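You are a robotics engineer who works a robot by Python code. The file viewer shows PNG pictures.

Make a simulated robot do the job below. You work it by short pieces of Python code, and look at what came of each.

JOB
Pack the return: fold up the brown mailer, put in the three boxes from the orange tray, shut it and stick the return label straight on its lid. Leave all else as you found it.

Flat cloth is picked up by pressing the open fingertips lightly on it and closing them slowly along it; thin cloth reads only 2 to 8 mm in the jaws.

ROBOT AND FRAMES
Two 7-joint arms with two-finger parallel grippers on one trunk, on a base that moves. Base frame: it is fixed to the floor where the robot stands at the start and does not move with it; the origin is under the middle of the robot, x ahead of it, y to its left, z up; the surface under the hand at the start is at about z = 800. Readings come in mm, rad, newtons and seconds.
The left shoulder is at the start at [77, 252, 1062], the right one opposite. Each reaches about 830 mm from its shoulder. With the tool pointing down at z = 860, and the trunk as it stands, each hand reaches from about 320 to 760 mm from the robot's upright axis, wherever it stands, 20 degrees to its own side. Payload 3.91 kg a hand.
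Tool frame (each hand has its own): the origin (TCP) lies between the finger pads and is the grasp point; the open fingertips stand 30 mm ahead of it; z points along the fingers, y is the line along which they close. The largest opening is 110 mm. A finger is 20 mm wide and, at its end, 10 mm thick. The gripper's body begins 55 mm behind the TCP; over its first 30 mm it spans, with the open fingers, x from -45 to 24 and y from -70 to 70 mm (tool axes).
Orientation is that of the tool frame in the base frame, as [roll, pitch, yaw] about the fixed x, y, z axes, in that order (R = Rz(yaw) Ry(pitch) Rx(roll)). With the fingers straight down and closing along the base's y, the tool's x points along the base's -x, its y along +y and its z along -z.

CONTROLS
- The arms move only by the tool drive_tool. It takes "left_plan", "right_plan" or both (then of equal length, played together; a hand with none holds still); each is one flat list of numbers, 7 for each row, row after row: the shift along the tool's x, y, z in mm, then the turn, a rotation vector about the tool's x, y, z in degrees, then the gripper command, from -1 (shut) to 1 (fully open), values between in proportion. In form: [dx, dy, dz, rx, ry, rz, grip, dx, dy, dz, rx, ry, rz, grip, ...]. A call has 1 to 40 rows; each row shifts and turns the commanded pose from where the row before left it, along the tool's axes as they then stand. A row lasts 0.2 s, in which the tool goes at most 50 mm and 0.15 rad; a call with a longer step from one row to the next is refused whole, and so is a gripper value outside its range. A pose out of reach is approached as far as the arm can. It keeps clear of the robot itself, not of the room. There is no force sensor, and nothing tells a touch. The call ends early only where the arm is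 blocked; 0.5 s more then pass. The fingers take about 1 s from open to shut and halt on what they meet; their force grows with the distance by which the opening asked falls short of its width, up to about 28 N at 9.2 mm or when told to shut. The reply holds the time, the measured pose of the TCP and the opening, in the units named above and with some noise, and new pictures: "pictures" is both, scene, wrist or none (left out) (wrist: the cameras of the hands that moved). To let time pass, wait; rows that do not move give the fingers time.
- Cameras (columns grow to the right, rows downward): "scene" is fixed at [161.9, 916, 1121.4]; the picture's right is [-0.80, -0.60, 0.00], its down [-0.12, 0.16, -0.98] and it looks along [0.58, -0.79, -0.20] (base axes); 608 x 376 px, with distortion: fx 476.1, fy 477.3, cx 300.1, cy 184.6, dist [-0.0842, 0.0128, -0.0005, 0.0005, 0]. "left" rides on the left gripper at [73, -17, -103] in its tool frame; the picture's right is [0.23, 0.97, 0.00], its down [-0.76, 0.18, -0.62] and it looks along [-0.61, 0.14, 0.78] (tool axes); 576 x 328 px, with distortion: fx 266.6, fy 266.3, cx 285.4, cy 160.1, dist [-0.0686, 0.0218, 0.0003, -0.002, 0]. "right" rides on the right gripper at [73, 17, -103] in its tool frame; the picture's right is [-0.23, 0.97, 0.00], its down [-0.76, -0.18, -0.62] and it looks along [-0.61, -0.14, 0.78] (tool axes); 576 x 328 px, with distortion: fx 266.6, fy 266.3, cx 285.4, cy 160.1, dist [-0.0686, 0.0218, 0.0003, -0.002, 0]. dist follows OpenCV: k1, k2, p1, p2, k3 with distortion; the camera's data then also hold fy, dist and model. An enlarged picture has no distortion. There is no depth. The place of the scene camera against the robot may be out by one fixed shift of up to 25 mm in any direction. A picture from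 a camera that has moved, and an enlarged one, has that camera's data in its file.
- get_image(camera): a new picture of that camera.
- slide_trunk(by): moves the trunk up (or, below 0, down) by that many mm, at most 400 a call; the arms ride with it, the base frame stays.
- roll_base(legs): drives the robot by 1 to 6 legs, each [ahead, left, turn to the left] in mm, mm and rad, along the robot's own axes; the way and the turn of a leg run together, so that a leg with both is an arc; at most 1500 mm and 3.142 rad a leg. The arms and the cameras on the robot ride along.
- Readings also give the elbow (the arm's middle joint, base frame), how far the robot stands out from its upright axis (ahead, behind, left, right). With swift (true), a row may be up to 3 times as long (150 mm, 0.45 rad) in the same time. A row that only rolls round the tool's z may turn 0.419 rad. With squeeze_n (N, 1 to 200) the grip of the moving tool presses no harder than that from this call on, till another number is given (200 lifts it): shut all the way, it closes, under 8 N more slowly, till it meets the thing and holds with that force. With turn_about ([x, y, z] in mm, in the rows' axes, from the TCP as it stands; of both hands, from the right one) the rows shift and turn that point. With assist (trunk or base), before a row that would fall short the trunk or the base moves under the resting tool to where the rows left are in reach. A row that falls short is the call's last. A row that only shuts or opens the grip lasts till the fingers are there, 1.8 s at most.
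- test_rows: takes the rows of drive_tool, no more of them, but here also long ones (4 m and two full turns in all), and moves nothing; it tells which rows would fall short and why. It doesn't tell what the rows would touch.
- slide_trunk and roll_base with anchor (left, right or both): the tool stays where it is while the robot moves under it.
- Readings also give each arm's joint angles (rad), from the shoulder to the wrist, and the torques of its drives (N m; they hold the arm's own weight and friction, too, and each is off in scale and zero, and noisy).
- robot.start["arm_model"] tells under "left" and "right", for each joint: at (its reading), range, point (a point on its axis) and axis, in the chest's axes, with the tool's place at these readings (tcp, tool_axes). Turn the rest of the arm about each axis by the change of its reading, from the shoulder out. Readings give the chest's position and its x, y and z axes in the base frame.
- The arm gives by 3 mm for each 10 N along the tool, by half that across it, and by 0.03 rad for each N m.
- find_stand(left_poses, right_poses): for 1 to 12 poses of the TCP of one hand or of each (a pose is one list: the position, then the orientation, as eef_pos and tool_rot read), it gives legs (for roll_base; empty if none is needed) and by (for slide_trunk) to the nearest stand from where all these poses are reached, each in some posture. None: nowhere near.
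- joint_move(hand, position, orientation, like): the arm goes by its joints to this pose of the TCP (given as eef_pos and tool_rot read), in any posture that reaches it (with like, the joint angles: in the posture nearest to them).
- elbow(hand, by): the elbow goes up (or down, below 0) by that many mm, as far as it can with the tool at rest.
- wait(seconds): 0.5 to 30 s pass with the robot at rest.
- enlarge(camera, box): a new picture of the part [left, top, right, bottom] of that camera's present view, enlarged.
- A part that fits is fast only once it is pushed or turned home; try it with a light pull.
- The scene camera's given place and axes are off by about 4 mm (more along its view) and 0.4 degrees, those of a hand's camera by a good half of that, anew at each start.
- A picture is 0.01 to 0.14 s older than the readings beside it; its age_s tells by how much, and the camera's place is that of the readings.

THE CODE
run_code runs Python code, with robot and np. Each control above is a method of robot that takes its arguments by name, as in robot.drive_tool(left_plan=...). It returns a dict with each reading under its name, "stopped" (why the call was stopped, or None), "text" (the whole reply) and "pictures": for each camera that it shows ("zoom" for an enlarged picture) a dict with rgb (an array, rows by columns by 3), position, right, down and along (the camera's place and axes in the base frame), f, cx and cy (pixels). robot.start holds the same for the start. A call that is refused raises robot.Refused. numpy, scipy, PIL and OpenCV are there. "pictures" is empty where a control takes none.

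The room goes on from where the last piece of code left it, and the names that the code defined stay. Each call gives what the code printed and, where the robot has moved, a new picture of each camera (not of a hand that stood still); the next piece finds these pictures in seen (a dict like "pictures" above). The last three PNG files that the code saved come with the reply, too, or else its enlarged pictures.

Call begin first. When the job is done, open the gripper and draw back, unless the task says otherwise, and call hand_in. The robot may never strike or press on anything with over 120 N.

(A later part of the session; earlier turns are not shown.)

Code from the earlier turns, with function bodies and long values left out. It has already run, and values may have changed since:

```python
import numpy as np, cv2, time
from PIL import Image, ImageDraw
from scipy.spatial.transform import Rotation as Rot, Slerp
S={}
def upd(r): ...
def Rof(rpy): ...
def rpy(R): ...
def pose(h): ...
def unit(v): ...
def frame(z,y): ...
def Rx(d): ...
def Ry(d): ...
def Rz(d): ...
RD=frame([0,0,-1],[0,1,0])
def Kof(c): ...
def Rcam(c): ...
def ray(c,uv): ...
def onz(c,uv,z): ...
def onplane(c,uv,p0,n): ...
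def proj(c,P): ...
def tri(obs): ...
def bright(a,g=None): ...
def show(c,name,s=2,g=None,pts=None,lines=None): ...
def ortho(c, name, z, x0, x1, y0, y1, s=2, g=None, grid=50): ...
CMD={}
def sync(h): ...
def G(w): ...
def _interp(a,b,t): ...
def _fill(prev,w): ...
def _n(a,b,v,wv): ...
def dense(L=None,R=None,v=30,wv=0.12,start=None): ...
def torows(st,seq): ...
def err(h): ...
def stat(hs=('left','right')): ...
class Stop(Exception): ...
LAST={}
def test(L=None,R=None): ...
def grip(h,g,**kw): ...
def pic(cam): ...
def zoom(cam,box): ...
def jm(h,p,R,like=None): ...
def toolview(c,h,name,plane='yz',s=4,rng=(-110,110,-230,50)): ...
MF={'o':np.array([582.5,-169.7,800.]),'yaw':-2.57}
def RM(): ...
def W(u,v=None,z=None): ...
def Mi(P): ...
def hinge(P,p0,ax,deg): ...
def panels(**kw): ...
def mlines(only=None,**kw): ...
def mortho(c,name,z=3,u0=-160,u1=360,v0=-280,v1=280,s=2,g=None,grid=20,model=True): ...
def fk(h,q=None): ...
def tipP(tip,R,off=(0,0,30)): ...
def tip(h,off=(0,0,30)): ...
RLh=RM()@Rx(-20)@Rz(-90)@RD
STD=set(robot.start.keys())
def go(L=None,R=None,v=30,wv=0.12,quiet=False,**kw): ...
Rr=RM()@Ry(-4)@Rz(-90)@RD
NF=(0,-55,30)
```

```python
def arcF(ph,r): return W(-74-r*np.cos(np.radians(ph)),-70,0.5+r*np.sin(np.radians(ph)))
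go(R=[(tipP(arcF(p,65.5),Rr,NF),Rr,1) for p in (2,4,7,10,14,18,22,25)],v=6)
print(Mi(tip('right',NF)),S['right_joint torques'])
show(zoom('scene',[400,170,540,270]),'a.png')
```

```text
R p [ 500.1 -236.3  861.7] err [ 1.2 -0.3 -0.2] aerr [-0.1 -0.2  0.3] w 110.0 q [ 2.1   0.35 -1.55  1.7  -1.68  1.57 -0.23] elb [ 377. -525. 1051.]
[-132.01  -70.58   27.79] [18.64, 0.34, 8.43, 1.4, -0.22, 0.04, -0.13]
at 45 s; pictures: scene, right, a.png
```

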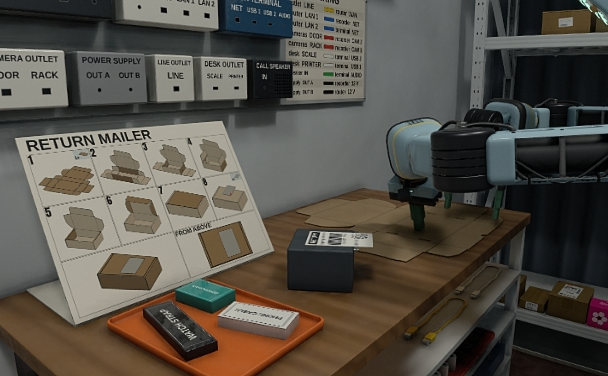

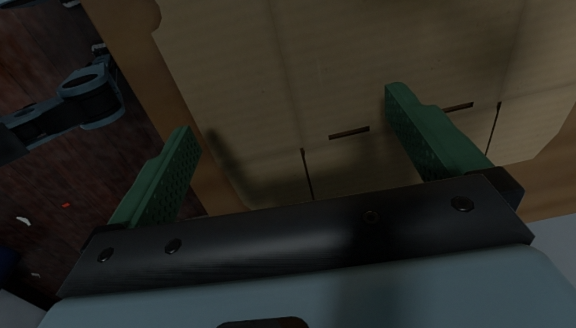

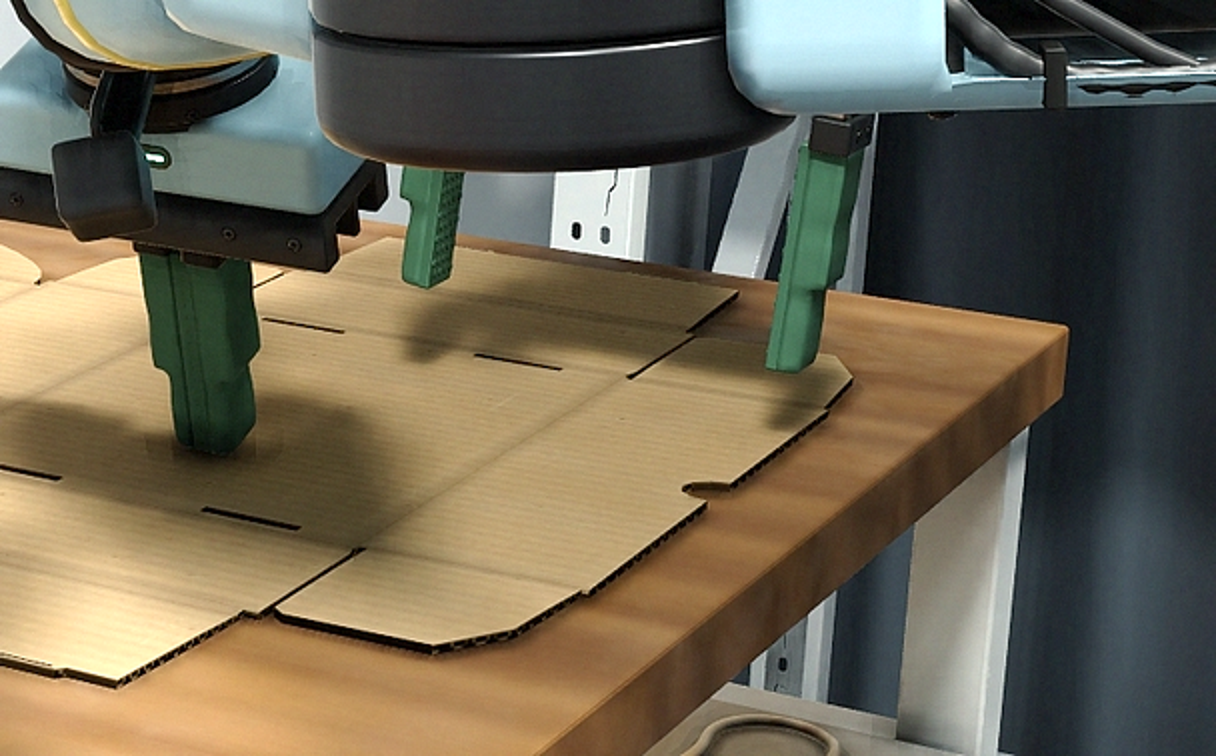

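```python
def strip(ims,name,cols=2,s=1.0):
    ims=[Image.fromarray(bright(i['rgb'] if isinstance(i,dict) else i)) for i in ims]
    w,h=ims[0].size; w=int(w*s);h=int(h*s); rows=(len(ims)+cols-1)//cols
    o=Image.new('RGB',(w*cols,h*rows))
    for i,m in enumerate(ims): o.paste(m.resize((w,h),Image.BICUBIC),((i%cols)*w,(i//cols)*h))
    o.save(name)
Rr=RM()@Ry(-2)@Rz(-90)@RD
go(R=[(tipP(W(-150,-70,25),Rr,NF),Rr,1),(tipP(W(-150,-70,3),Rr,NF),Rr,1)],v=15,quiet=True)
ims=[]
for u,z in [(-147,-1),(-140,-1),(-140,2),(-140,4),(-140,7),(-139.5,10)]:
    go(R=[(tipP(W(u,-70,z),Rr,NF),Rr,1)],v=4,quiet=True); print(u,z,Mi(tip('right',NF)),S['right_joint torques'],S['right_width'])
    ims.append(zoom('scene',[465,205,525,245]))
strip(ims,'a.png')
```

```text
-147 -1 [-149.55  -70.24    0.42] [17.19, 1.11, 8.07, 0.41, -0.85, -0.47, -0.08] 110.0
-140 -1 [-142.31  -70.11    0.43] [18.66, 1.77, 7.94, 1.86, -0.84, -0.27, -0.11] 110.0
-140 2 [-140.84  -70.41    2.4 ] [19.85, 1.96, 8.79, 1.47, -0.74, -0.05, -0.12] 110.0
-140 4 [-140.1   -69.87    3.89] [20.1, 2.37, 9.26, 0.63, -0.58, -0.03, -0.17] 110.0
-140 7 [-139.94  -70.53    6.94] [18.63, 0.98, 8.63, 1.05, -0.06, 0.06, -0.11] 110.0
-139.5 10 [-139.37  -69.71   10.64] [19.01, 1.04, 8.6, 1.32, -0.18, 0.02, -0.19] 110.0
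at 50 s; pictures: scene, right, a.png
```

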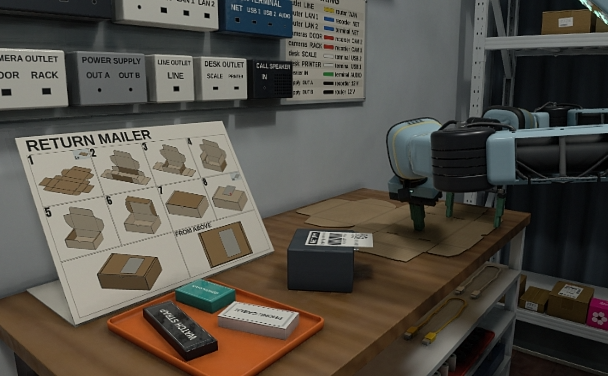

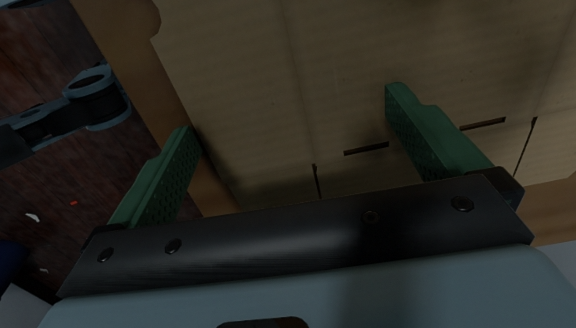

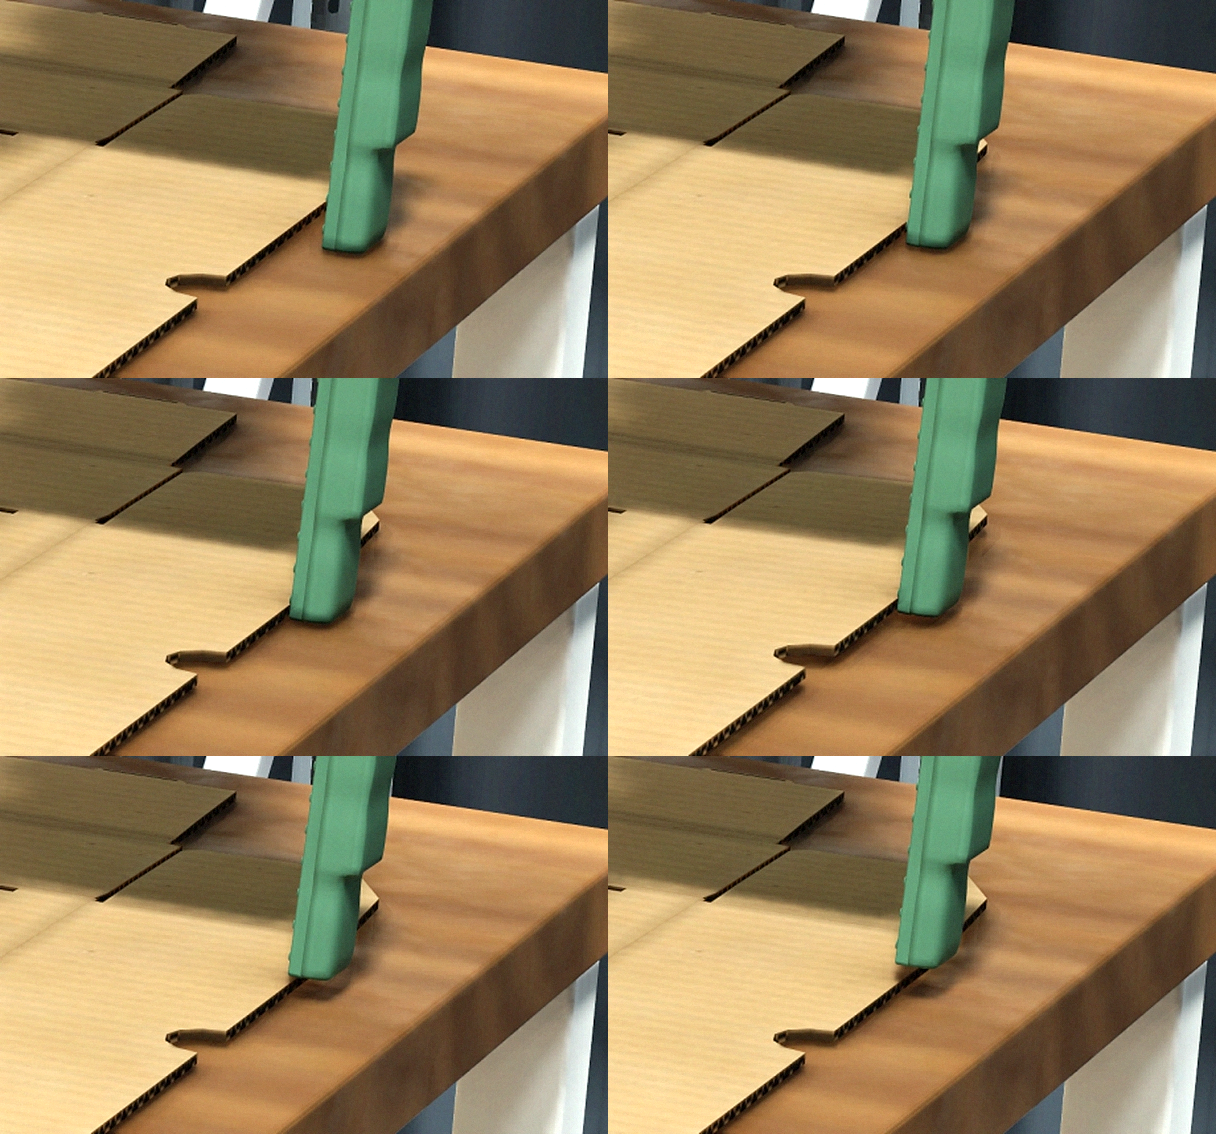

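```python
EL=(10,0,30)
go(R=[(tipP(W(-160,-70,30),Rr,NF),Rr,1)],L=[(tipP(W(0,55,20),RLh,EL),RLh,-1)],v=15,quiet=True)
Rr=RM()@Ry(-2.5)@Rz(-90)@RD
NF=(0,-40,30)
go(R=[(tipP(W(-160,-40,30),Rr,NF),Rr,G(80))],L=[(tipP(W(50,-35,20),RLh,EL),RLh,-1)],v=20)
go(R=[(tipP(W(-148,-40,4),Rr,NF),Rr,G(80))],L=[(tipP(W(50,-35,-7),RLh,EL),RLh,-1)],v=10)
ims=[]
for u,z in [(-147,-1),(-136,-0.5),(-136,3),(-136,6),(-135,10),(-133,16)]:
    go(R=[(tipP(W(u,-40,z),Rr,NF),Rr,G(80))],v=5,quiet=True); print(u,z,Mi(tip('right',NF)),S['right_joint torques'],S['right_width'])
    ims.append(zoom('scene',[460,205,520,245]))
strip(ims,'a.png')
```

```text
L p [ 629.4 -205.5  851.4] err [-1.5  0.5 -0.2] aerr [ 0.   0.2 -0.1] w 0.0 q [ 2.06  0.12 -1.53  0.95  1.74 -1.31 -0.78] elb [ 415.   75. 1039.]
R p [ 459.4 -205.5  862.9] err [-0.1 -1.3  1.2] aerr [-0.1 -0.1  0.2] w 79.7 q [ 2.1   0.29 -1.56  1.77 -1.65  1.58 -0.09] elb [ 381. -504. 1047.]
L p [ 630.1 -206.3  833.6] err [-0.8 -0.3  9. ] aerr [-0.3  0.   0. ] w 0.0 q [ 2.03  0.12 -1.52  0.94  1.72 -1.28 -0.8 ] elb [ 412.   75. 1023.]
R p [ 471.8 -204.   836.7] err [0.3 0.8 1. ] aerr [-0.1 -0.1  0.2] w 79.7 q [ 2.06  0.28 -1.58  1.72 -1.69  1.54 -0.13] elb [ 380. -500. 1032.]
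-147 -1 [-146.93  -40.25    0.35] [16.05, 1.88, 7.46, 2.37, -0.09, 0.31, -0.15] 79.7
-136 -0.5 [-139.63  -40.55    0.23] [19.33, 2.16, 8.9, -0.57, -1.61, -0.34, 0.0] 81.4
-136 3 [-138.9   -39.83    4.17] [20.83, 2.38, 9.31, 0.29, -1.39, -0.26, -0.06] 80.9
-136 6 [-138.52  -40.11    5.4 ] [20.61, 1.35, 9.35, 0.32, -1.22, -0.34, -0.02] 80.8
-135 10 [-138.71  -41.14    9.43] [20.92, 2.91, 9.75, 0.08, -1.47, -0.23, -0.03] 81.3
-133 16 [-136.89  -40.94   14.8 ] [21.38, 2.66, 9.99, -0.62, -1.73, -0.37, -0.17] 81.5
at 60 s; pictures: scene, right, left, a.png
```

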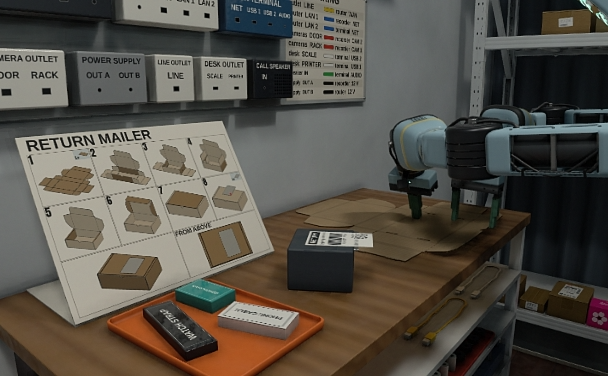

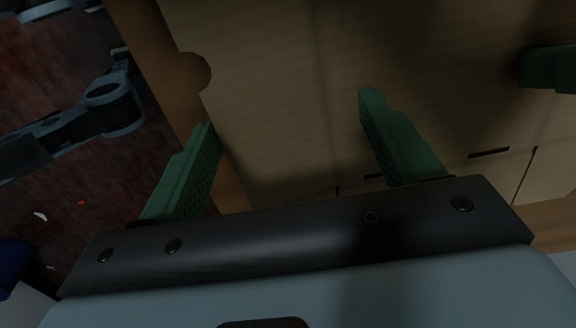

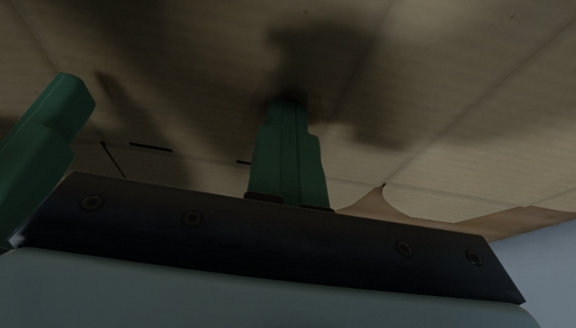

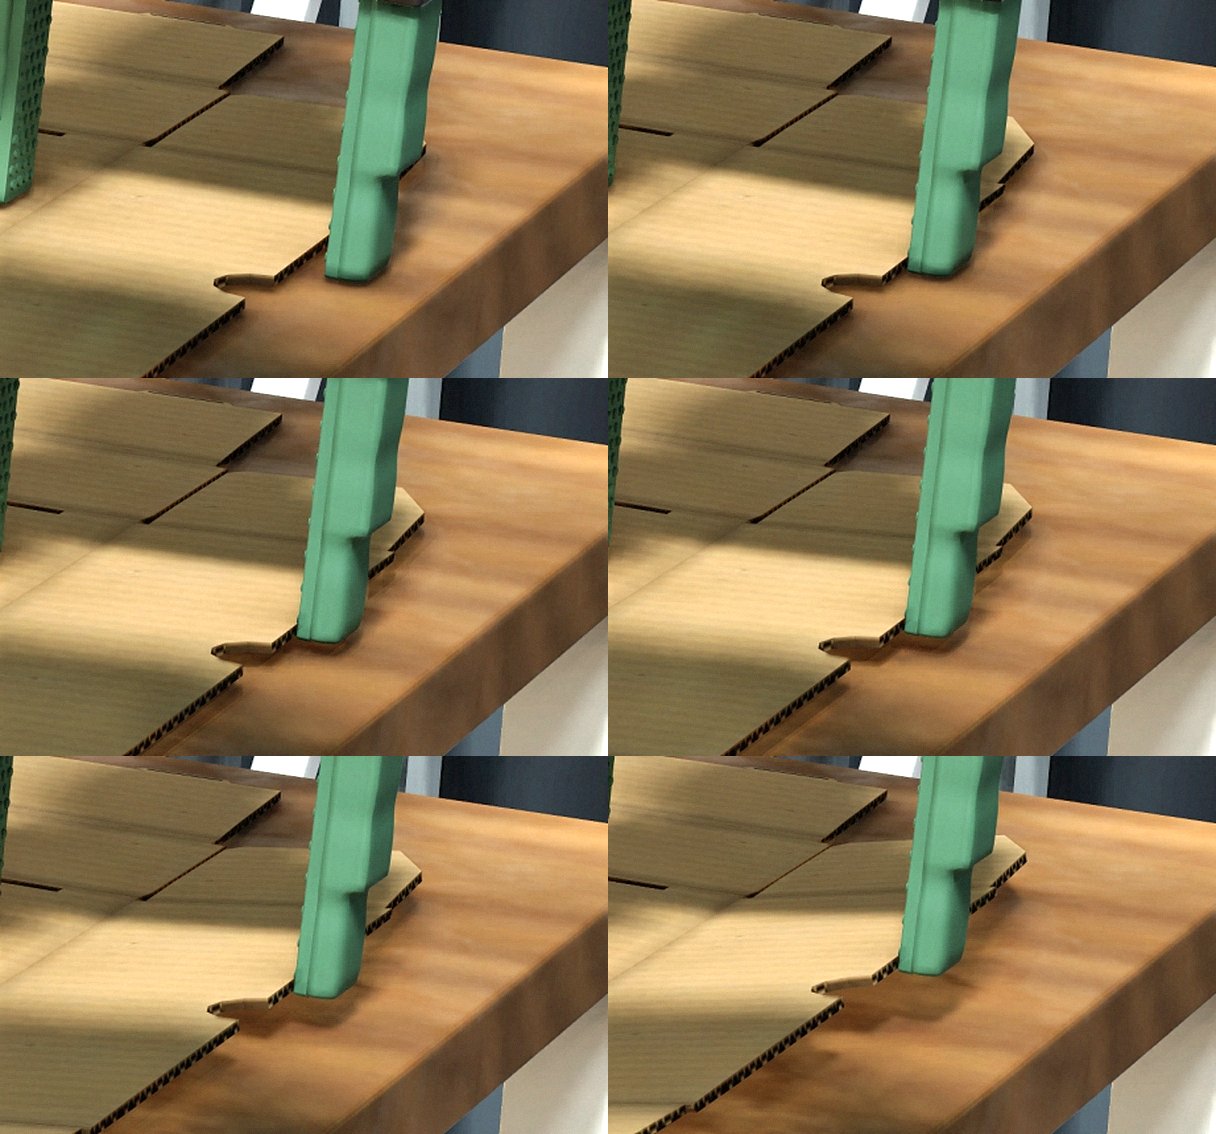

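```python
def arcF(ph,r,v=-40): return W(-74-r*np.cos(np.radians(ph)),v,0.5+r*np.sin(np.radians(ph)))
ims=[]
for ps in [(20,25,30),(35,40),(45,50,55)]:
    go(R=[(tipP(arcF(p,61),Rr,NF),Rr,G(80)) for p in ps],v=6,quiet=True); print(ps,Mi(tip('right',NF)),S['right_joint torques'],S['right_width'])
    ims.append(zoom('scene',[410,175,530,255]))
strip(ims,'a.png')
```

```text
(20, 25, 30) [-131.88  -39.97   29.99] [21.94, 3.43, 9.79, -1.69, -2.1, -0.44, -0.16] 82.0
(35, 40) [-125.25  -40.51   39.99] [21.2, 3.7, 8.48, -1.58, -1.9, -0.28, -0.17] 81.5
EXTRA {'right hand out of reach, approached as far as the arm can': 'row 2 (row 2: the arm would meet the other arm; short by 4.0 mm and 0.0 rad)'}
STOPPED None
R p [ 500.8 -206.4  876.9] err [-9.6  0.1 -5.3] aerr [-0.1  0.8  0.3] w 81.4 q [ 2.12  0.25 -1.53  1.59 -1.62  1.6  -0.24] elb [ 384. -492. 1057.]
Traceback (most recent call last):
  File "code22", line 4, in <module>
    go(R=[(tipP(arcF(p,61),Rr,NF),Rr,G(80)) for p in ps],v=6,quiet=True); print(ps,Mi(tip('right',NF)),S['right_joint torques'],S['right_width'])
    ~~^^^^^^^^^^^^^^^^^^^^^^^^^^^^^^^^^^^^^^^^^^^^^^^^^^^^^^^^^^^^^^^^^^
  File "code17", line 14, in go
    raise Stop()
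Stop
at 62 s; pictures: scene, right, 116_zoom.png, 118_zoom.png
```

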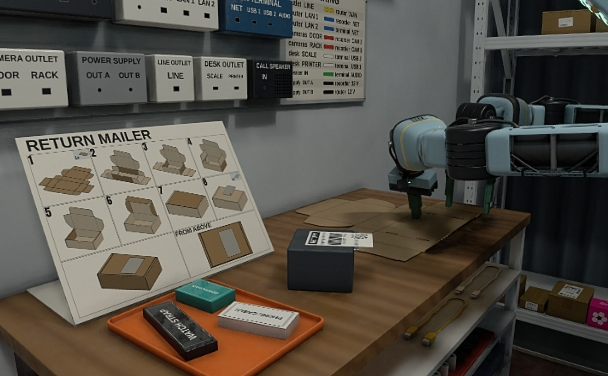

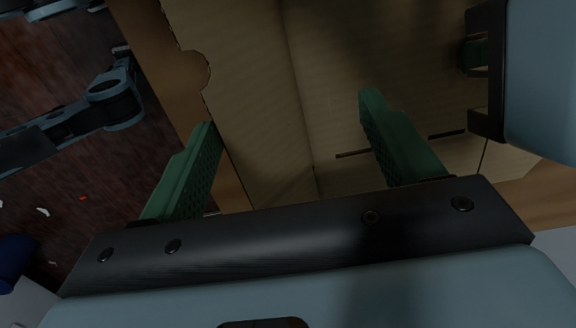

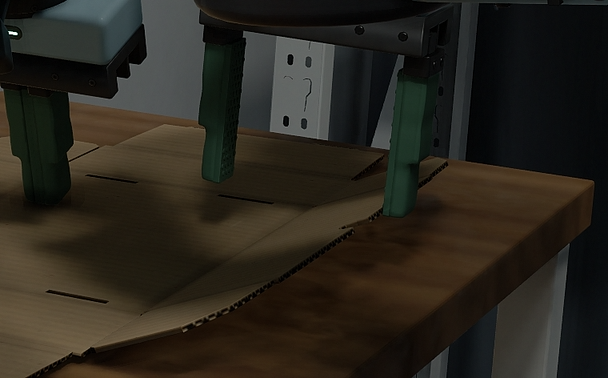

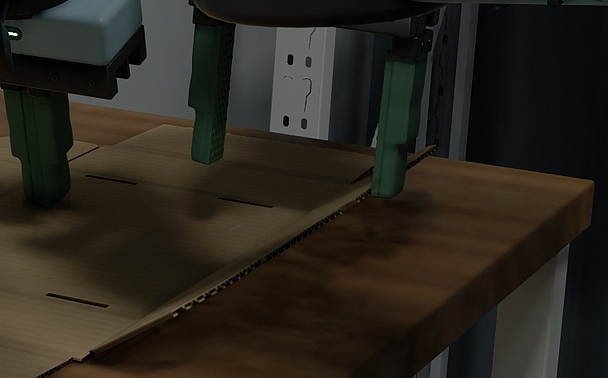

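```python
sA=zoom('scene',[410,175,530,265])
go(R=[(tipP(W(-135,-40,45),Rr,NF),Rr,G(80)),(tipP(W(-160,-40,45),Rr,NF),Rr,G(80))],v=8)
sB=zoom('scene',[410,175,530,265]); strip([sA,sB],'a.png')
c=pic('right'); show(c,'b.png',lines=mlines(F=20))
upd(robot.wait(seconds=3)); c2=pic('right'); show(c2,'c.png',lines=mlines(F=20))
```

```text
R p [ 461.9 -202.7  877.1] err [2.4 1.5 0.4] aerr [ 0.4 -1.  -0.1] w 80.0 q [ 2.13  0.29 -1.55  1.77 -1.63  1.58 -0.09] elb [ 381. -505. 1058.]
at 67 s; pictures: scene, right, a.png, b.png, c.png
```

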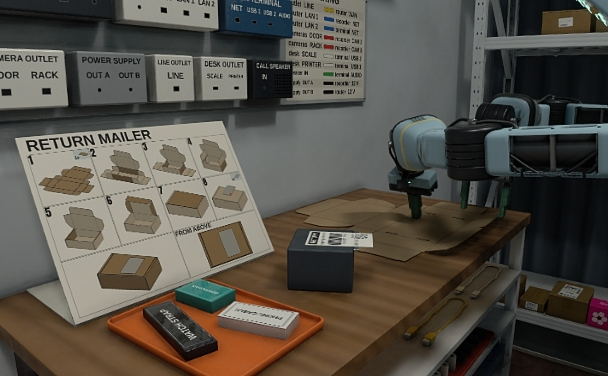

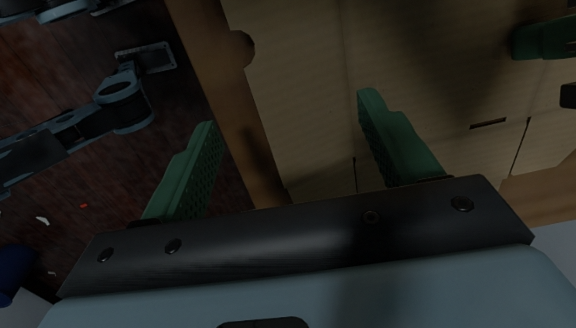

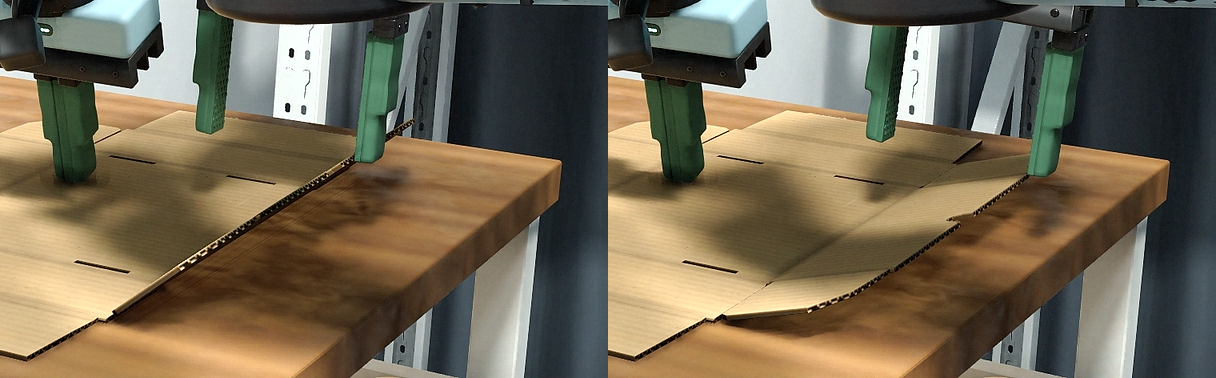

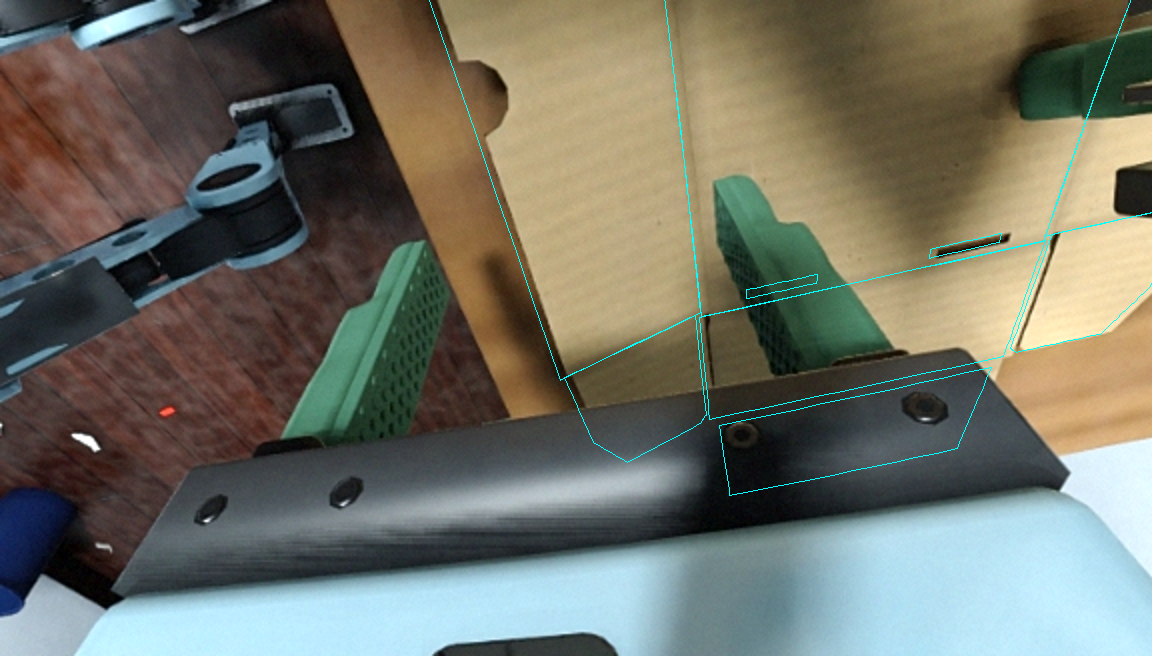

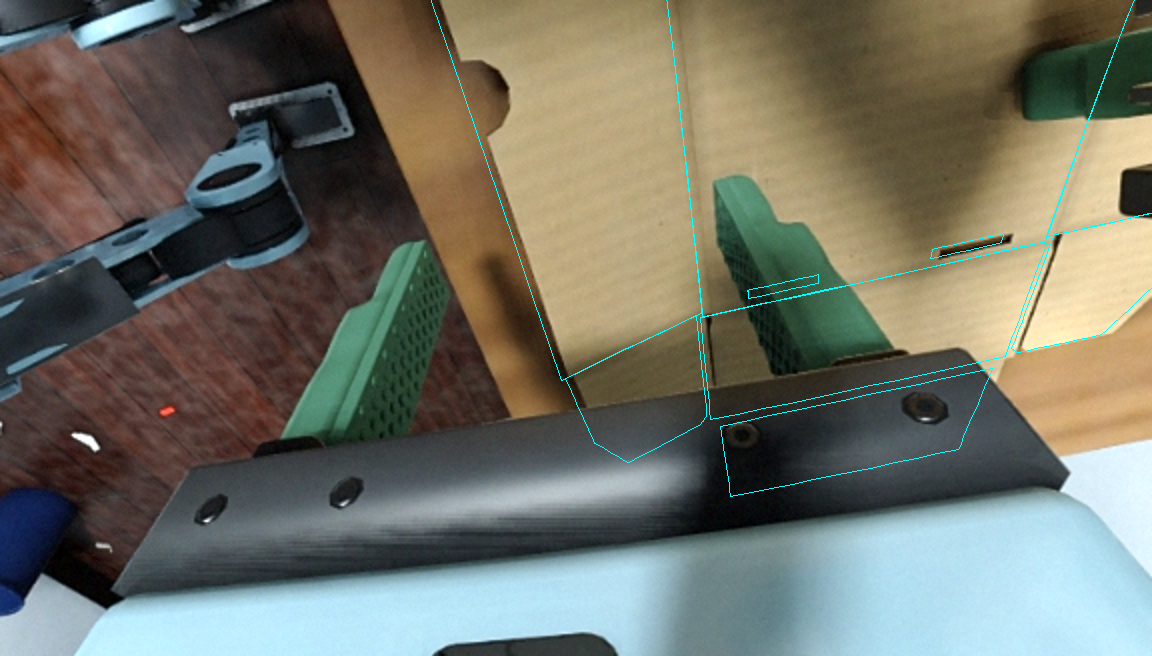

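```python
MF['o']+=RM()@np.array([2.5,0,0])
e,a=err('right'); CMD['right'][0]+=e; CMD['right'][1]=pose('right')[1]
go(R=[(tipP(W(-190,-80,70),Rr,NF),Rr,G(80))],L=[(tipP(W(50,-35,20),RLh,EL),RLh,-1)],v=20,quiet=True)
RLh=RM()@Rx(-25)@Rz(-90)@RD
go(L=[(tipP(W(28,60,20),RLh,EL),RLh,G(65))],v=25)
go(L=[(tipP(W(28,60,-6),RLh,EL),RLh,G(65))],v=10)
Rp=RM()@Rx(10)@Ry(-42)@RD
def aF(ph,r,v=-55): return W(-74-r*np.cos(np.radians(ph)),v,1.5+r*np.sin(np.radians(ph)))
TU=(-10,0,30)
wp=[(tipP(W(-170,-55,50),Rp,TU),Rp,-1),(tipP(W(-150,-55,17),Rp,TU),Rp,-1),(tipP(W(-130,-55,17),Rp,TU),Rp,-1)]+[(tipP(aF(p,53),Rp,TU),Rp,-1) for p in range(25,121,10)]
test(R=wp)
```

```text
L p [ 615.9 -106.9  851.6] err [0.1 0.6 0.2] aerr [ 0.2 -0.1  0.2] w 64.5 q [ 2.01  0.46 -1.48  1.27  1.76 -1.26 -0.8 ] elb [ 395.  183. 1028.]
L p [ 616.9 -107.2  833.4] err [1.1 0.3 8. ] aerr [-0.1 -0.2  0.1] w 64.5 q [ 1.97  0.45 -1.47  1.25  1.74 -1.24 -0.83] elb [ 395.  179. 1016.]
every row is in reach
at 71 s; pictures: scene, right, left
```

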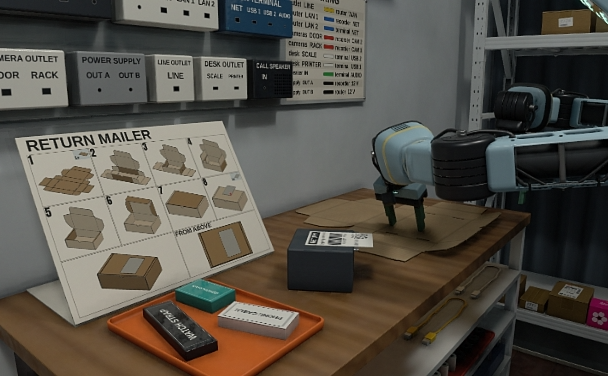

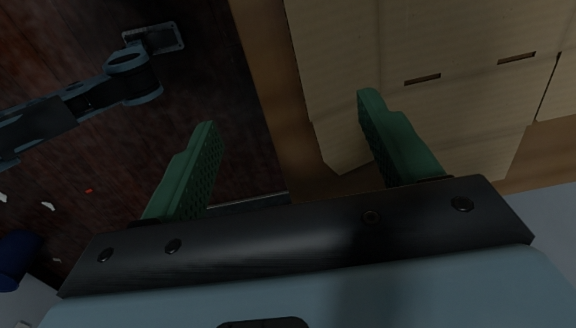

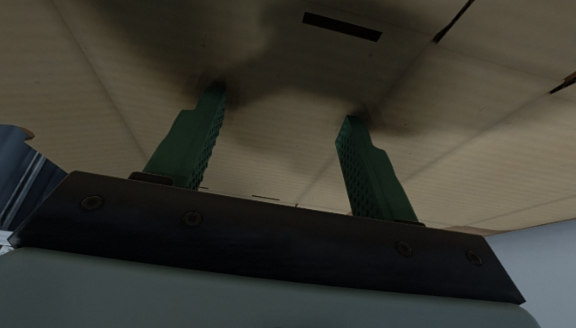

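```python
wp=[(tipP(W(-170,-55,50),Rp,TU),Rp,-1),(tipP(W(-152,-55,19),Rp,TU),Rp,-1)]
go(R=wp,v=20)
go(R=[(tipP(W(-130,-55,19),Rp,TU),Rp,-1)]+[(tipP(aF(p,54),Rp,TU),Rp,-1) for p in range(25,89,7)],v=8)
print(Mi(tip('right',TU)),S['right_joint torques'])
sA=zoom('scene',[400,165,540,265]); lA=pic('left')
go(R=[(tipP(aF(p,54),Rp,TU),Rp,-1) for p in (75,60,45)],v=8)
sB=zoom('scene',[400,165,540,265]); strip([sA,sB],'a.png')
```

```text
R p [ 403.9 -219.   836.3] err [0.8 0.4 1.9] aerr [-0.1 -0.4 -0.4] w 0.1 q [ 2.27  0.27 -2.01  2.36 -2.47  1.51 -0.82] elb [ 381. -502. 1092.]
R p [ 478.  -224.1  872.7] err [-1.1 -1.3  1.9] aerr [-0.  -0.1 -0.3] w 0.1 q [ 2.38  0.35 -1.97  2.18 -2.34  1.31 -1.03] elb [ 366. -525. 1125.]
[-76.9  -56.49  57.4 ] [16.34, 2.37, 7.54, 0.67, -0.73, 0.15, -0.15]
R p [ 442.9 -220.   857.3] err [0.  1.2 2.3] aerr [-0.  -0.1 -0.3] w 0.1 q [ 2.34  0.32 -1.98  2.27 -2.4   1.4  -0.92] elb [ 371. -516. 1115.]
at 80 s; pictures: scene, right, a.png
```

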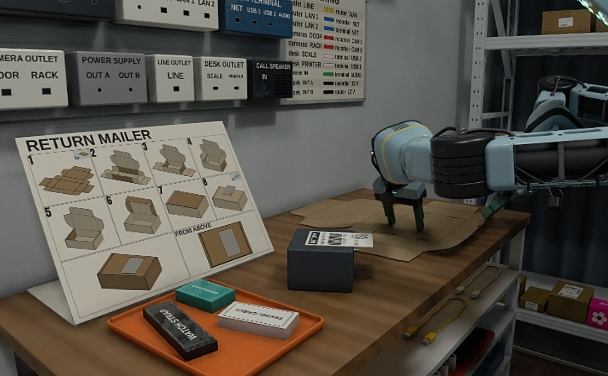

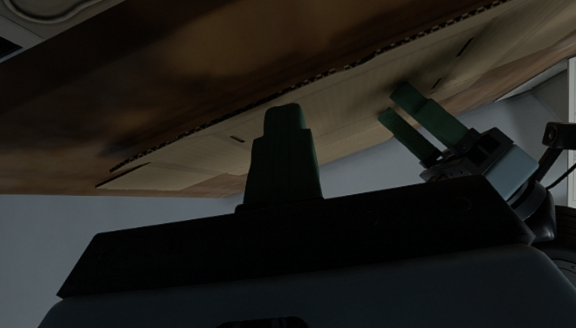

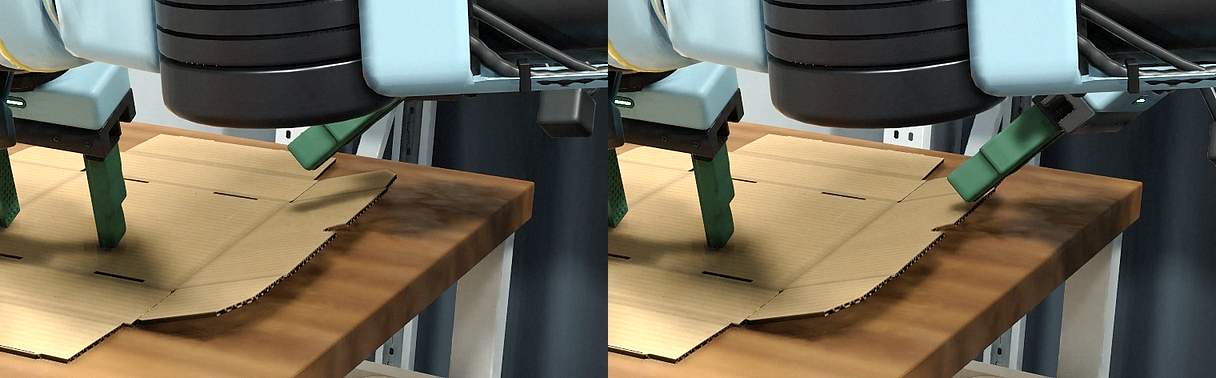

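```python
go(R=[(tipP(W(-140,-60,90),Rp,TU),Rp,-1)],L=[(tipP(W(28,60,60),RLh,EL),RLh,G(65))],v=20,quiet=True)
CAL=[]
def snap(h,tag=''):
    c=pic(h); c['hand']=h; c['pose']=pose(h); CAL.append(c); return c
R0=RM()@RD
go(L=[(W(-110,110,230),R0,1)],R=[(W(-120,-110,230),R0,1)])
a=snap('left');b=snap('right')
mortho(a,'a.png',u1=200); mortho(b,'b.png',u1=200)
```

```text
L p [ 480.3  -54.  1028.9] err [ 0.3  1.  -1.1] aerr [0.  0.1 0. ] w 109.7 q [ 2.51  0.58 -1.58  1.78  1.92 -1.7   1.22] elb [ 360.  225. 1170.]
R p [ 460.6 -272.9 1032.4] err [0.4 1.4 2.4] aerr [-0.3 -0.2 -0.2] w 109.7 q [ 2.56  0.45 -1.62  1.74 -1.18  1.64 -1.84] elb [ 336. -553. 1189.]
at 85 s; pictures: scene, right, left, a.png, b.png
```

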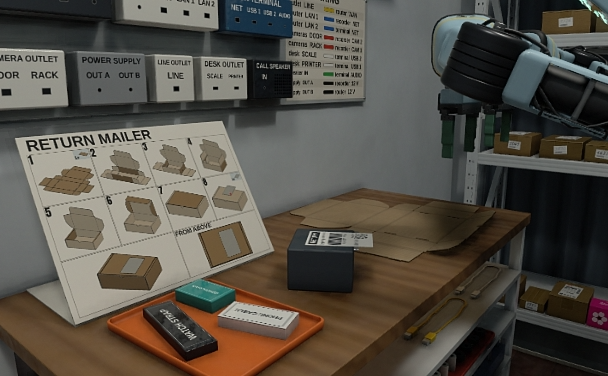

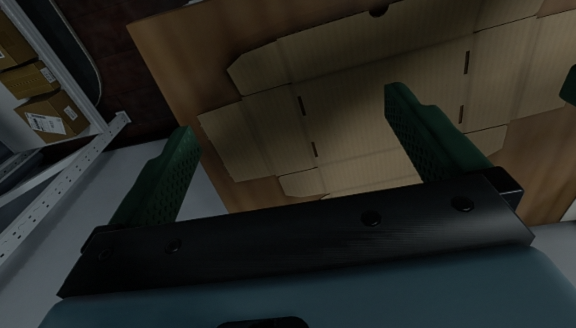

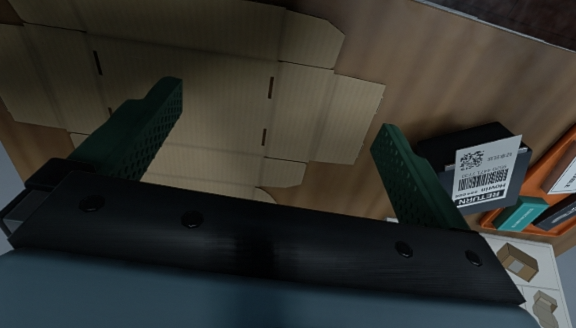

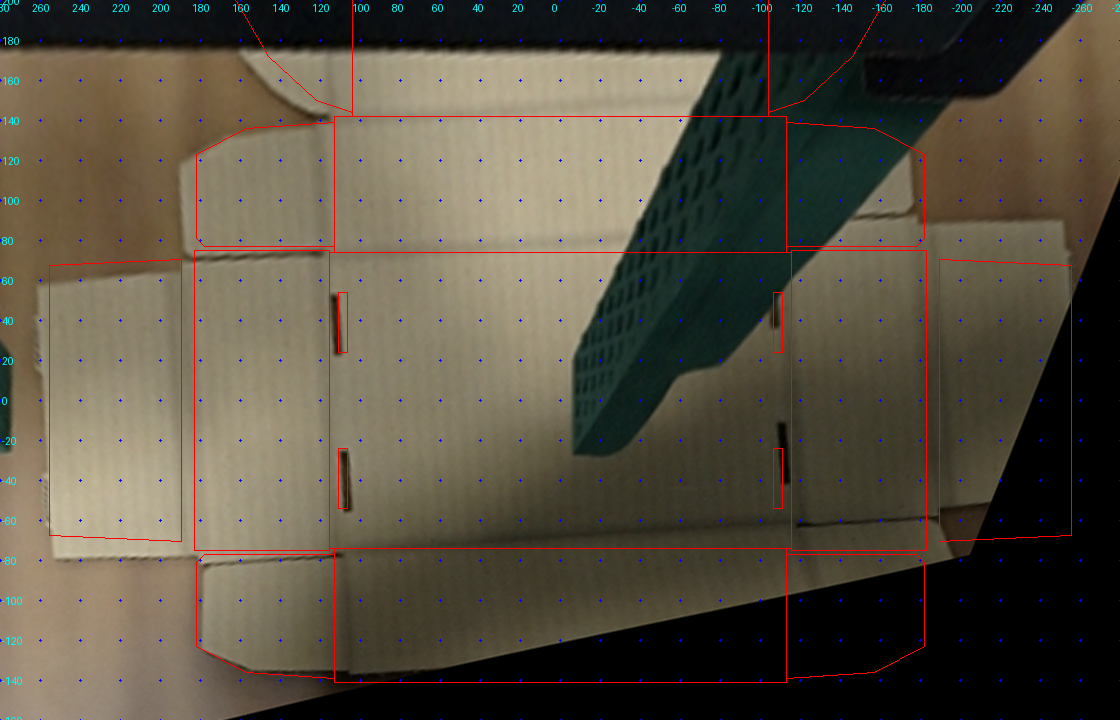

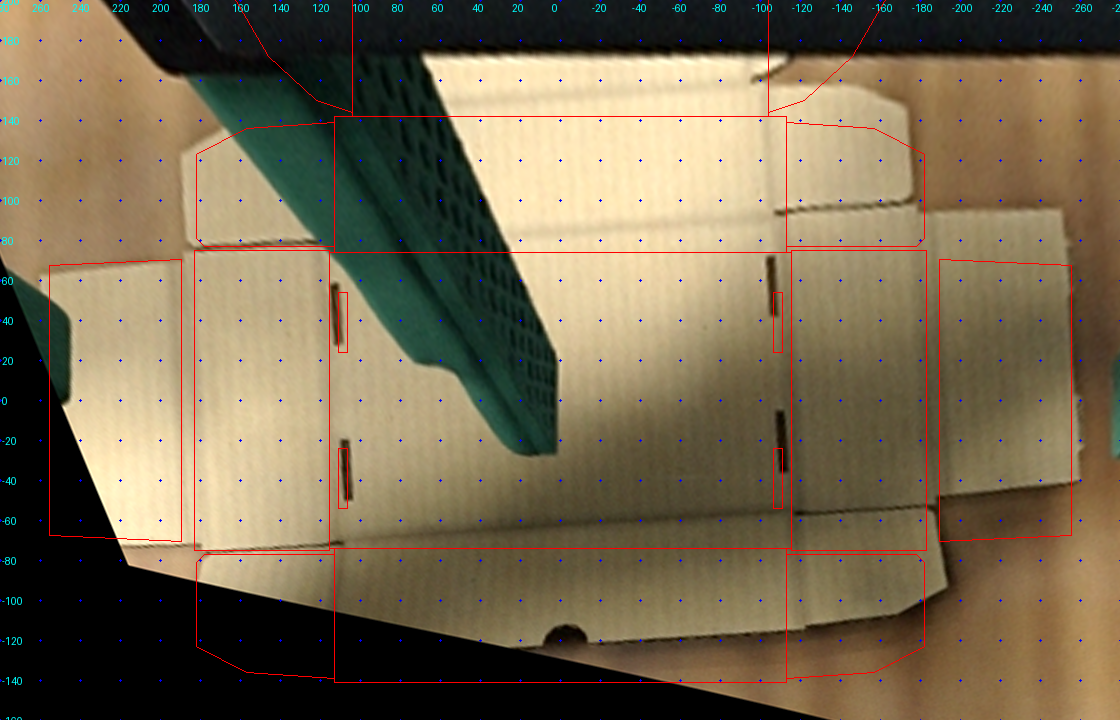

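```python
MF['o']=W(9,0,0); MF['yaw']+=3.8
SL=np.array([[39,108.8,2.6],[-39,108.8,2.6],[39,-108.8,2.6],[-39,-108.8,2.6]])
def slotfind(c,i,rad=(26,14),dbg=None):
    s=5; us=SL[i,0]+np.arange(-rad[0]*s,rad[0]*s+1)/s; vs=SL[i,1]+np.arange(-rad[1]*s,rad[1]*s+1)/s
    U,V=np.meshgrid(us,vs,indexing='ij')
    uv=proj(c,W(np.c_[U.ravel(),V.ravel(),np.full(U.size,2.6)]))
    if not np.isfinite(uv).all(): return None
    uv=uv.reshape(U.shape+(2,)).astype(np.float32)
    im=cv2.remap(c['rgb'],uv[...,0],uv[...,1],cv2.INTER_LINEAR)
    if dbg is not None: dbg.append(bright(im))
    g=cv2.GaussianBlur(im[...,1].astype(np.float32),(0,0),1.5)
    bg=cv2.GaussianBlur(cv2.morphologyEx(g,cv2.MORPH_CLOSE,np.ones((5,45),np.uint8)),(0,0),3)
    m=(g<0.74*bg).astype(np.uint8)
    n,lab,st,ce=cv2.connectedComponentsWithStats(m)
    best=None
    for k in range(1,n):
        ys,xs=np.nonzero(lab==k)
        if len(ys)<30*2.5*s*s: continue
        (cx,cy),(w,h),an=cv2.minAreaRect(np.c_[xs,ys].astype(np.float32))
        L,Wd=max(w,h)/s,min(w,h)/s
        if 28<L<33 and 3<Wd<6.5: best=np.array([us[0]+cy/s,vs[0]+cx/s,2.6])
    return None if best is None else W(best)
def slots(cam,dbg=None,ids=range(4)):
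    c=pic(cam); out=[]
    H,Wd=c['rgb'].shape[:2]
    for i in ids:
        q=proj(c,W(SL[i]+np.array([[a,b,0] for a in(-27,27) for b in(-15,15)])))
        if not np.isfinite(q).all(): continue
        m=q.mean(0)
        if not(8<m[0]<Wd-8 and 8<m[1]<(215 if cam!='scene' else H-8)): continue
        lo=np.maximum(q.min(0)-4,0); hi=np.minimum(q.max(0)+4,[Wd,H])
        ce=(lo+hi)/2; hw=np.maximum((hi-lo)/2,[48,27]); lo=np.maximum(ce-hw,0); hi=np.minimum(ce+hw,[Wd,H])
        z=zoom(cam,[lo[0],lo[1],hi[0],hi[1]])
        X=slotfind(z,i,dbg=dbg)
        if X is not None:
            d=(X-z['position'])@Rcam(z); out.append((i,d/np.linalg.norm(d),np.array(z['position']),Rcam(z),X))
    return out
OBS={'left':[],'right':[],'scene':[]}
def calview(h):
    dbg=[]; o=slots(h,dbg); OBS[h]+=o
    print(h,[(i,np.round(Mi(X)[:2]-SL[i,:2],1).tolist()) for i,_,_,_,X in o]); return dbg
d=calview('left')+calview('right')+calview('scene')
strip(d,'a.png',cols=6)
```

```text
left [(0, [-2.2, 1.8]), (1, [-2.7, 1.9]), (3, [-3.3, -0.2])]
right [(0, [3.5, 1.2]), (1, [3.1, 1.4]), (2, [3.1, 0.4]), (3, [2.7, 0.5])]
scene []
at 85 s; pictures: a.png
```

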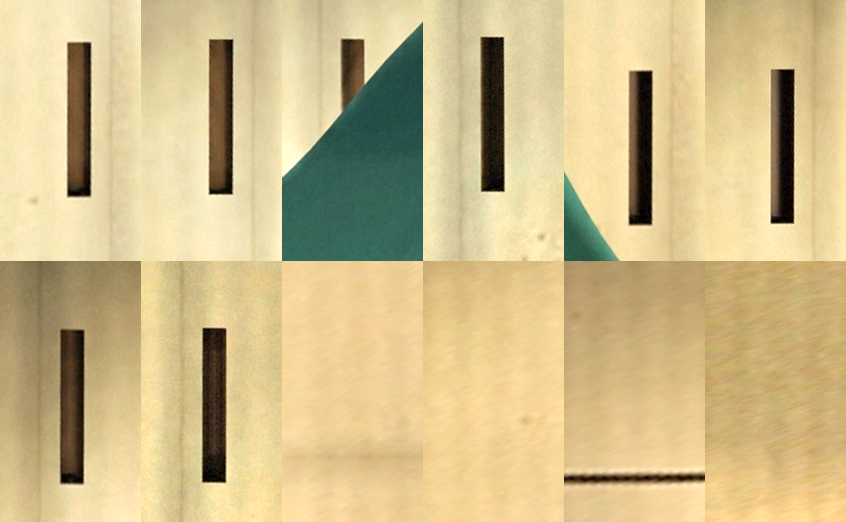

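```python
PK={'left':([470,170,1080],R0),'right':([440,-500,1080],R0)}
go(L=[PK['left']])
for p,R in [((-70,-40,130),RD),((-60,-60,70),Rz(-20)@RD),((0,40,160),Rz(-90)@RD),((0,-50,90),Rz(-90)@RD),((60,-40,160),Rz(-170)@RD),((-20,-150,150),Rz(45)@RD),((-130,-30,200),Ry(-15)@RD)]:
    try:
        if R is not None and abs(np.degrees(Rot.from_matrix(CMD['right'][1].T@RM()@R).magnitude()))>150:
            go(R=[(W(0,-100,160),RM()@Rz(-60)@RD)],quiet=True)
        go(R=[(W(p),RM()@R)],quiet=True); calview('right')
    except Stop: pass
go(R=[(W(-120,-150,230),R0),PK['right']])
for p,R in [((-70,40,130),RD),((-60,60,70),Rz(20)@RD),((0,-40,160),Rz(80)@RD),((0,50,90),Rz(80)@RD),((0,150,150),Rz(-45)@RD),((0,130,120),Rz(-90)@RD),((70,40,160),Rz(-170)@RD),((0,100,160),Rz(-80)@RD),((-130,30,200),Ry(-15)@RD)]:
    try:
        go(L=[(W(p),RM()@R)],quiet=True); calview('left')
    except Stop: pass
go(L=[PK['left']])
```

```text
L p [ 470.5  170.6 1078.9] err [ 0.5  0.6 -1.1] aerr [-0.1  0.1  0. ] w 109.7 q [ 2.61  1.09 -1.54  1.77  1.9  -1.96  0.75] elb [ 253.  355. 1146.]
right [(1, [0.7, 2.0]), (2, [1.3, 1.2]), (3, [0.9, 1.2])]
right [(0, [-0.2, 1.4]), (3, [0.1, 1.1])]
right [(2, [-2.5, -0.3]), (3, [-2.5, -0.2])]
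right [(2, [-0.9, -0.3]), (3, [-1.1, -0.4])]
EXTRA {'right hand out of reach, approached as far as the arm can': "row 12 (row 12: the arm would meet the robot's body; short by 3.0 mm and 0.052 rad)"}
STOPPED None
R p [ 654.2 -209.1  959.7] err [-0.6 -0.2 -0.3] aerr [-0.4 -0.1  2.5] w 109.7 q [ 2.33 -0.22 -1.85  0.38 -1.21  1.64  0.29] elb [ 376. -338. 1121.]
right [(2, [0.8, 1.4]), (3, [0.8, 1.4])]
EXTRA {'right hand out of reach, approached as far as the arm can': 'row 1 (row 1: joint 3, 7 at its end (1 is at the shoulder); short by 5.0 mm and 0.035 rad)'}
STOPPED None
R p [ 565.1 -307.6  955.9] err [ 100.4 -104.6  -44.1] aerr [-5.  12.6 40.2] w 109.7 q [ 2.86  0.12 -2.55  1.43 -0.57  1.04  3.01] elb [ 319. -457. 1269.]
EXTRA {'right hand out of reach, approached as far as the arm can': 'row 1 (row 1: joint 3, 7 at its end (1 is at the shoulder); short by 15.0 mm and 0.105 rad)'}
STOPPED None
R p [ 564.1 -308.5  957.7] err [ 124.1  191.5 -122.3] aerr [ 0.6 -1.8 43.7] w 109.7 q [ 2.87  0.12 -2.55  1.44 -0.57  1.05  3.02] elb [ 314. -457. 1270.]
Traceback (most recent call last):
  File "code28", line 9, in <module>
    go(R=[(W(-120,-150,230),R0),PK['right']])
    ~~^^^^^^^^^^^^^^^^^^^^^^^^^^^^^^^^^^^^^^^
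  File "code17", line 14, in go
    raise Stop()
Stop
at 102 s; pictures: scene, right, left, 184_zoom.png, 185_zoom.png, 186_zoom.png
```

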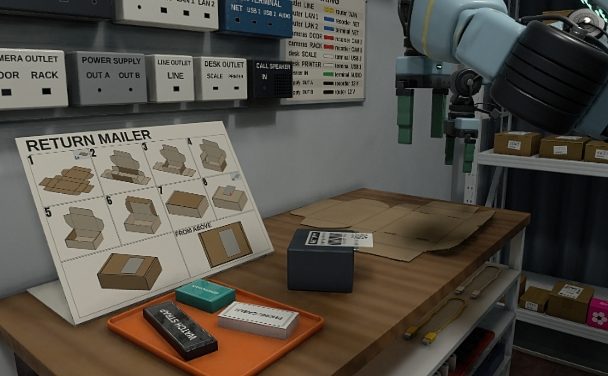

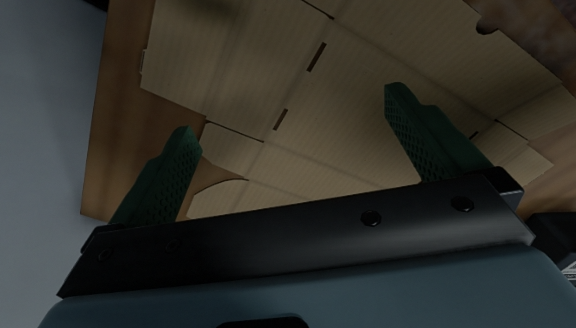

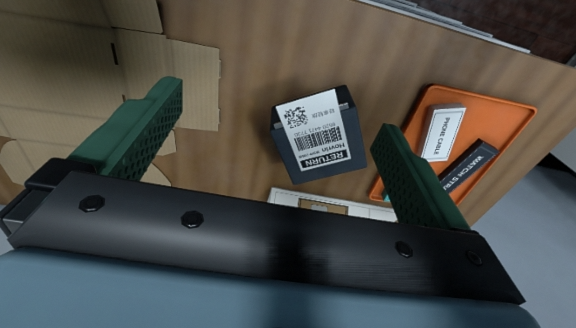

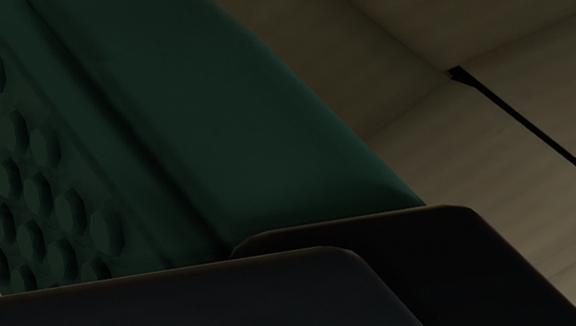

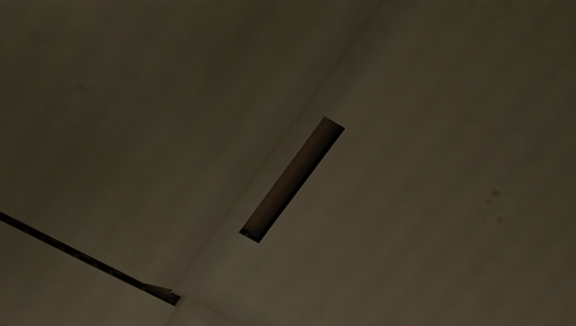

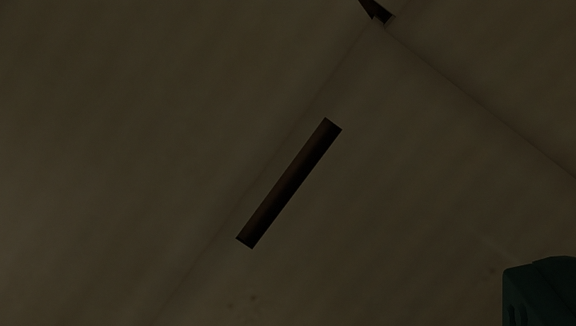

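```python
QR=[2.5,0.7,-1.5,1.75,-1.25,1.85,-2.0]; QL=[2.5,0.8,-1.5,1.75,1.85,-1.85,0.95]
go(R=[(CMD['right'][0]+[0,-40,80],CMD['right'][1]@Rz(-30))],quiet=True) if False else None
jm('right',[480,-480,1060],R0,like=QR)
for p,R in [((-70,40,130),RD),((-60,60,70),Rz(20)@RD),((-10,-20,160),Rz(80)@RD),((-10,50,90),Rz(80)@RD),((-40,100,150),RD),((-10,150,150),Rz(-45)@RD),((-10,130,120),Rz(-90)@RD),((20,70,160),Rz(-160)@RD),((0,100,160),Rz(-80)@RD),((-130,30,200),Ry(-15)@RD)]:
    go(L=[(W(p),RM()@R)],quiet=True); calview('left')
go(L=[PK['left']])
```

```text
R p [ 480.2 -480.3 1059.1] err [0. 0. 0.] aerr [0. 0. 0.] w 109.7 q [ 2.52  0.89 -1.54  1.71 -1.28  1.86 -2.28] elb [ 257. -674. 1154.]
left [(0, [-0.8, 3.3]), (1, [-1.6, 3.5]), (3, [-1.6, 0.2])]
left [(1, [-0.8, 2.9])]
left [(0, [0.7, 4.8]), (1, [-0.5, 4.6])]
left [(0, [0.1, 4.6]), (1, [-1.2, 4.6])]
left [(0, [-1.0, 3.1]), (1, [-2.1, 3.1]), (2, [-1.2, 0.1])]
left [(0, [0.2, 3.6]), (1, [-0.9, 3.5])]
left [(0, [0.6, 3.7]), (1, [-1.2, 4.1])]
left [(1, [-0.3, 5.1]), (2, [1.4, 0.9])]
left [(0, [0.1, 4.8]), (1, [-1.4, 4.7]), (3, [-1.4, 1.8])]
left [(0, [-3.2, 4.1]), (1, [-3.3, 3.4]), (3, [-0.7, 1.4])]
L p [ 468.5  169.5 1077.8] err [-1.5 -0.5 -2.2] aerr [-0.1 -0.2  0.1] w 109.7 q [ 2.6   1.09 -1.52  1.78  1.9  -1.96  0.77] elb [ 253.  352. 1140.]
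at 135 s; pictures: scene, right, 239_zoom.png, 240_zoom.png, 241_zoom.png
```

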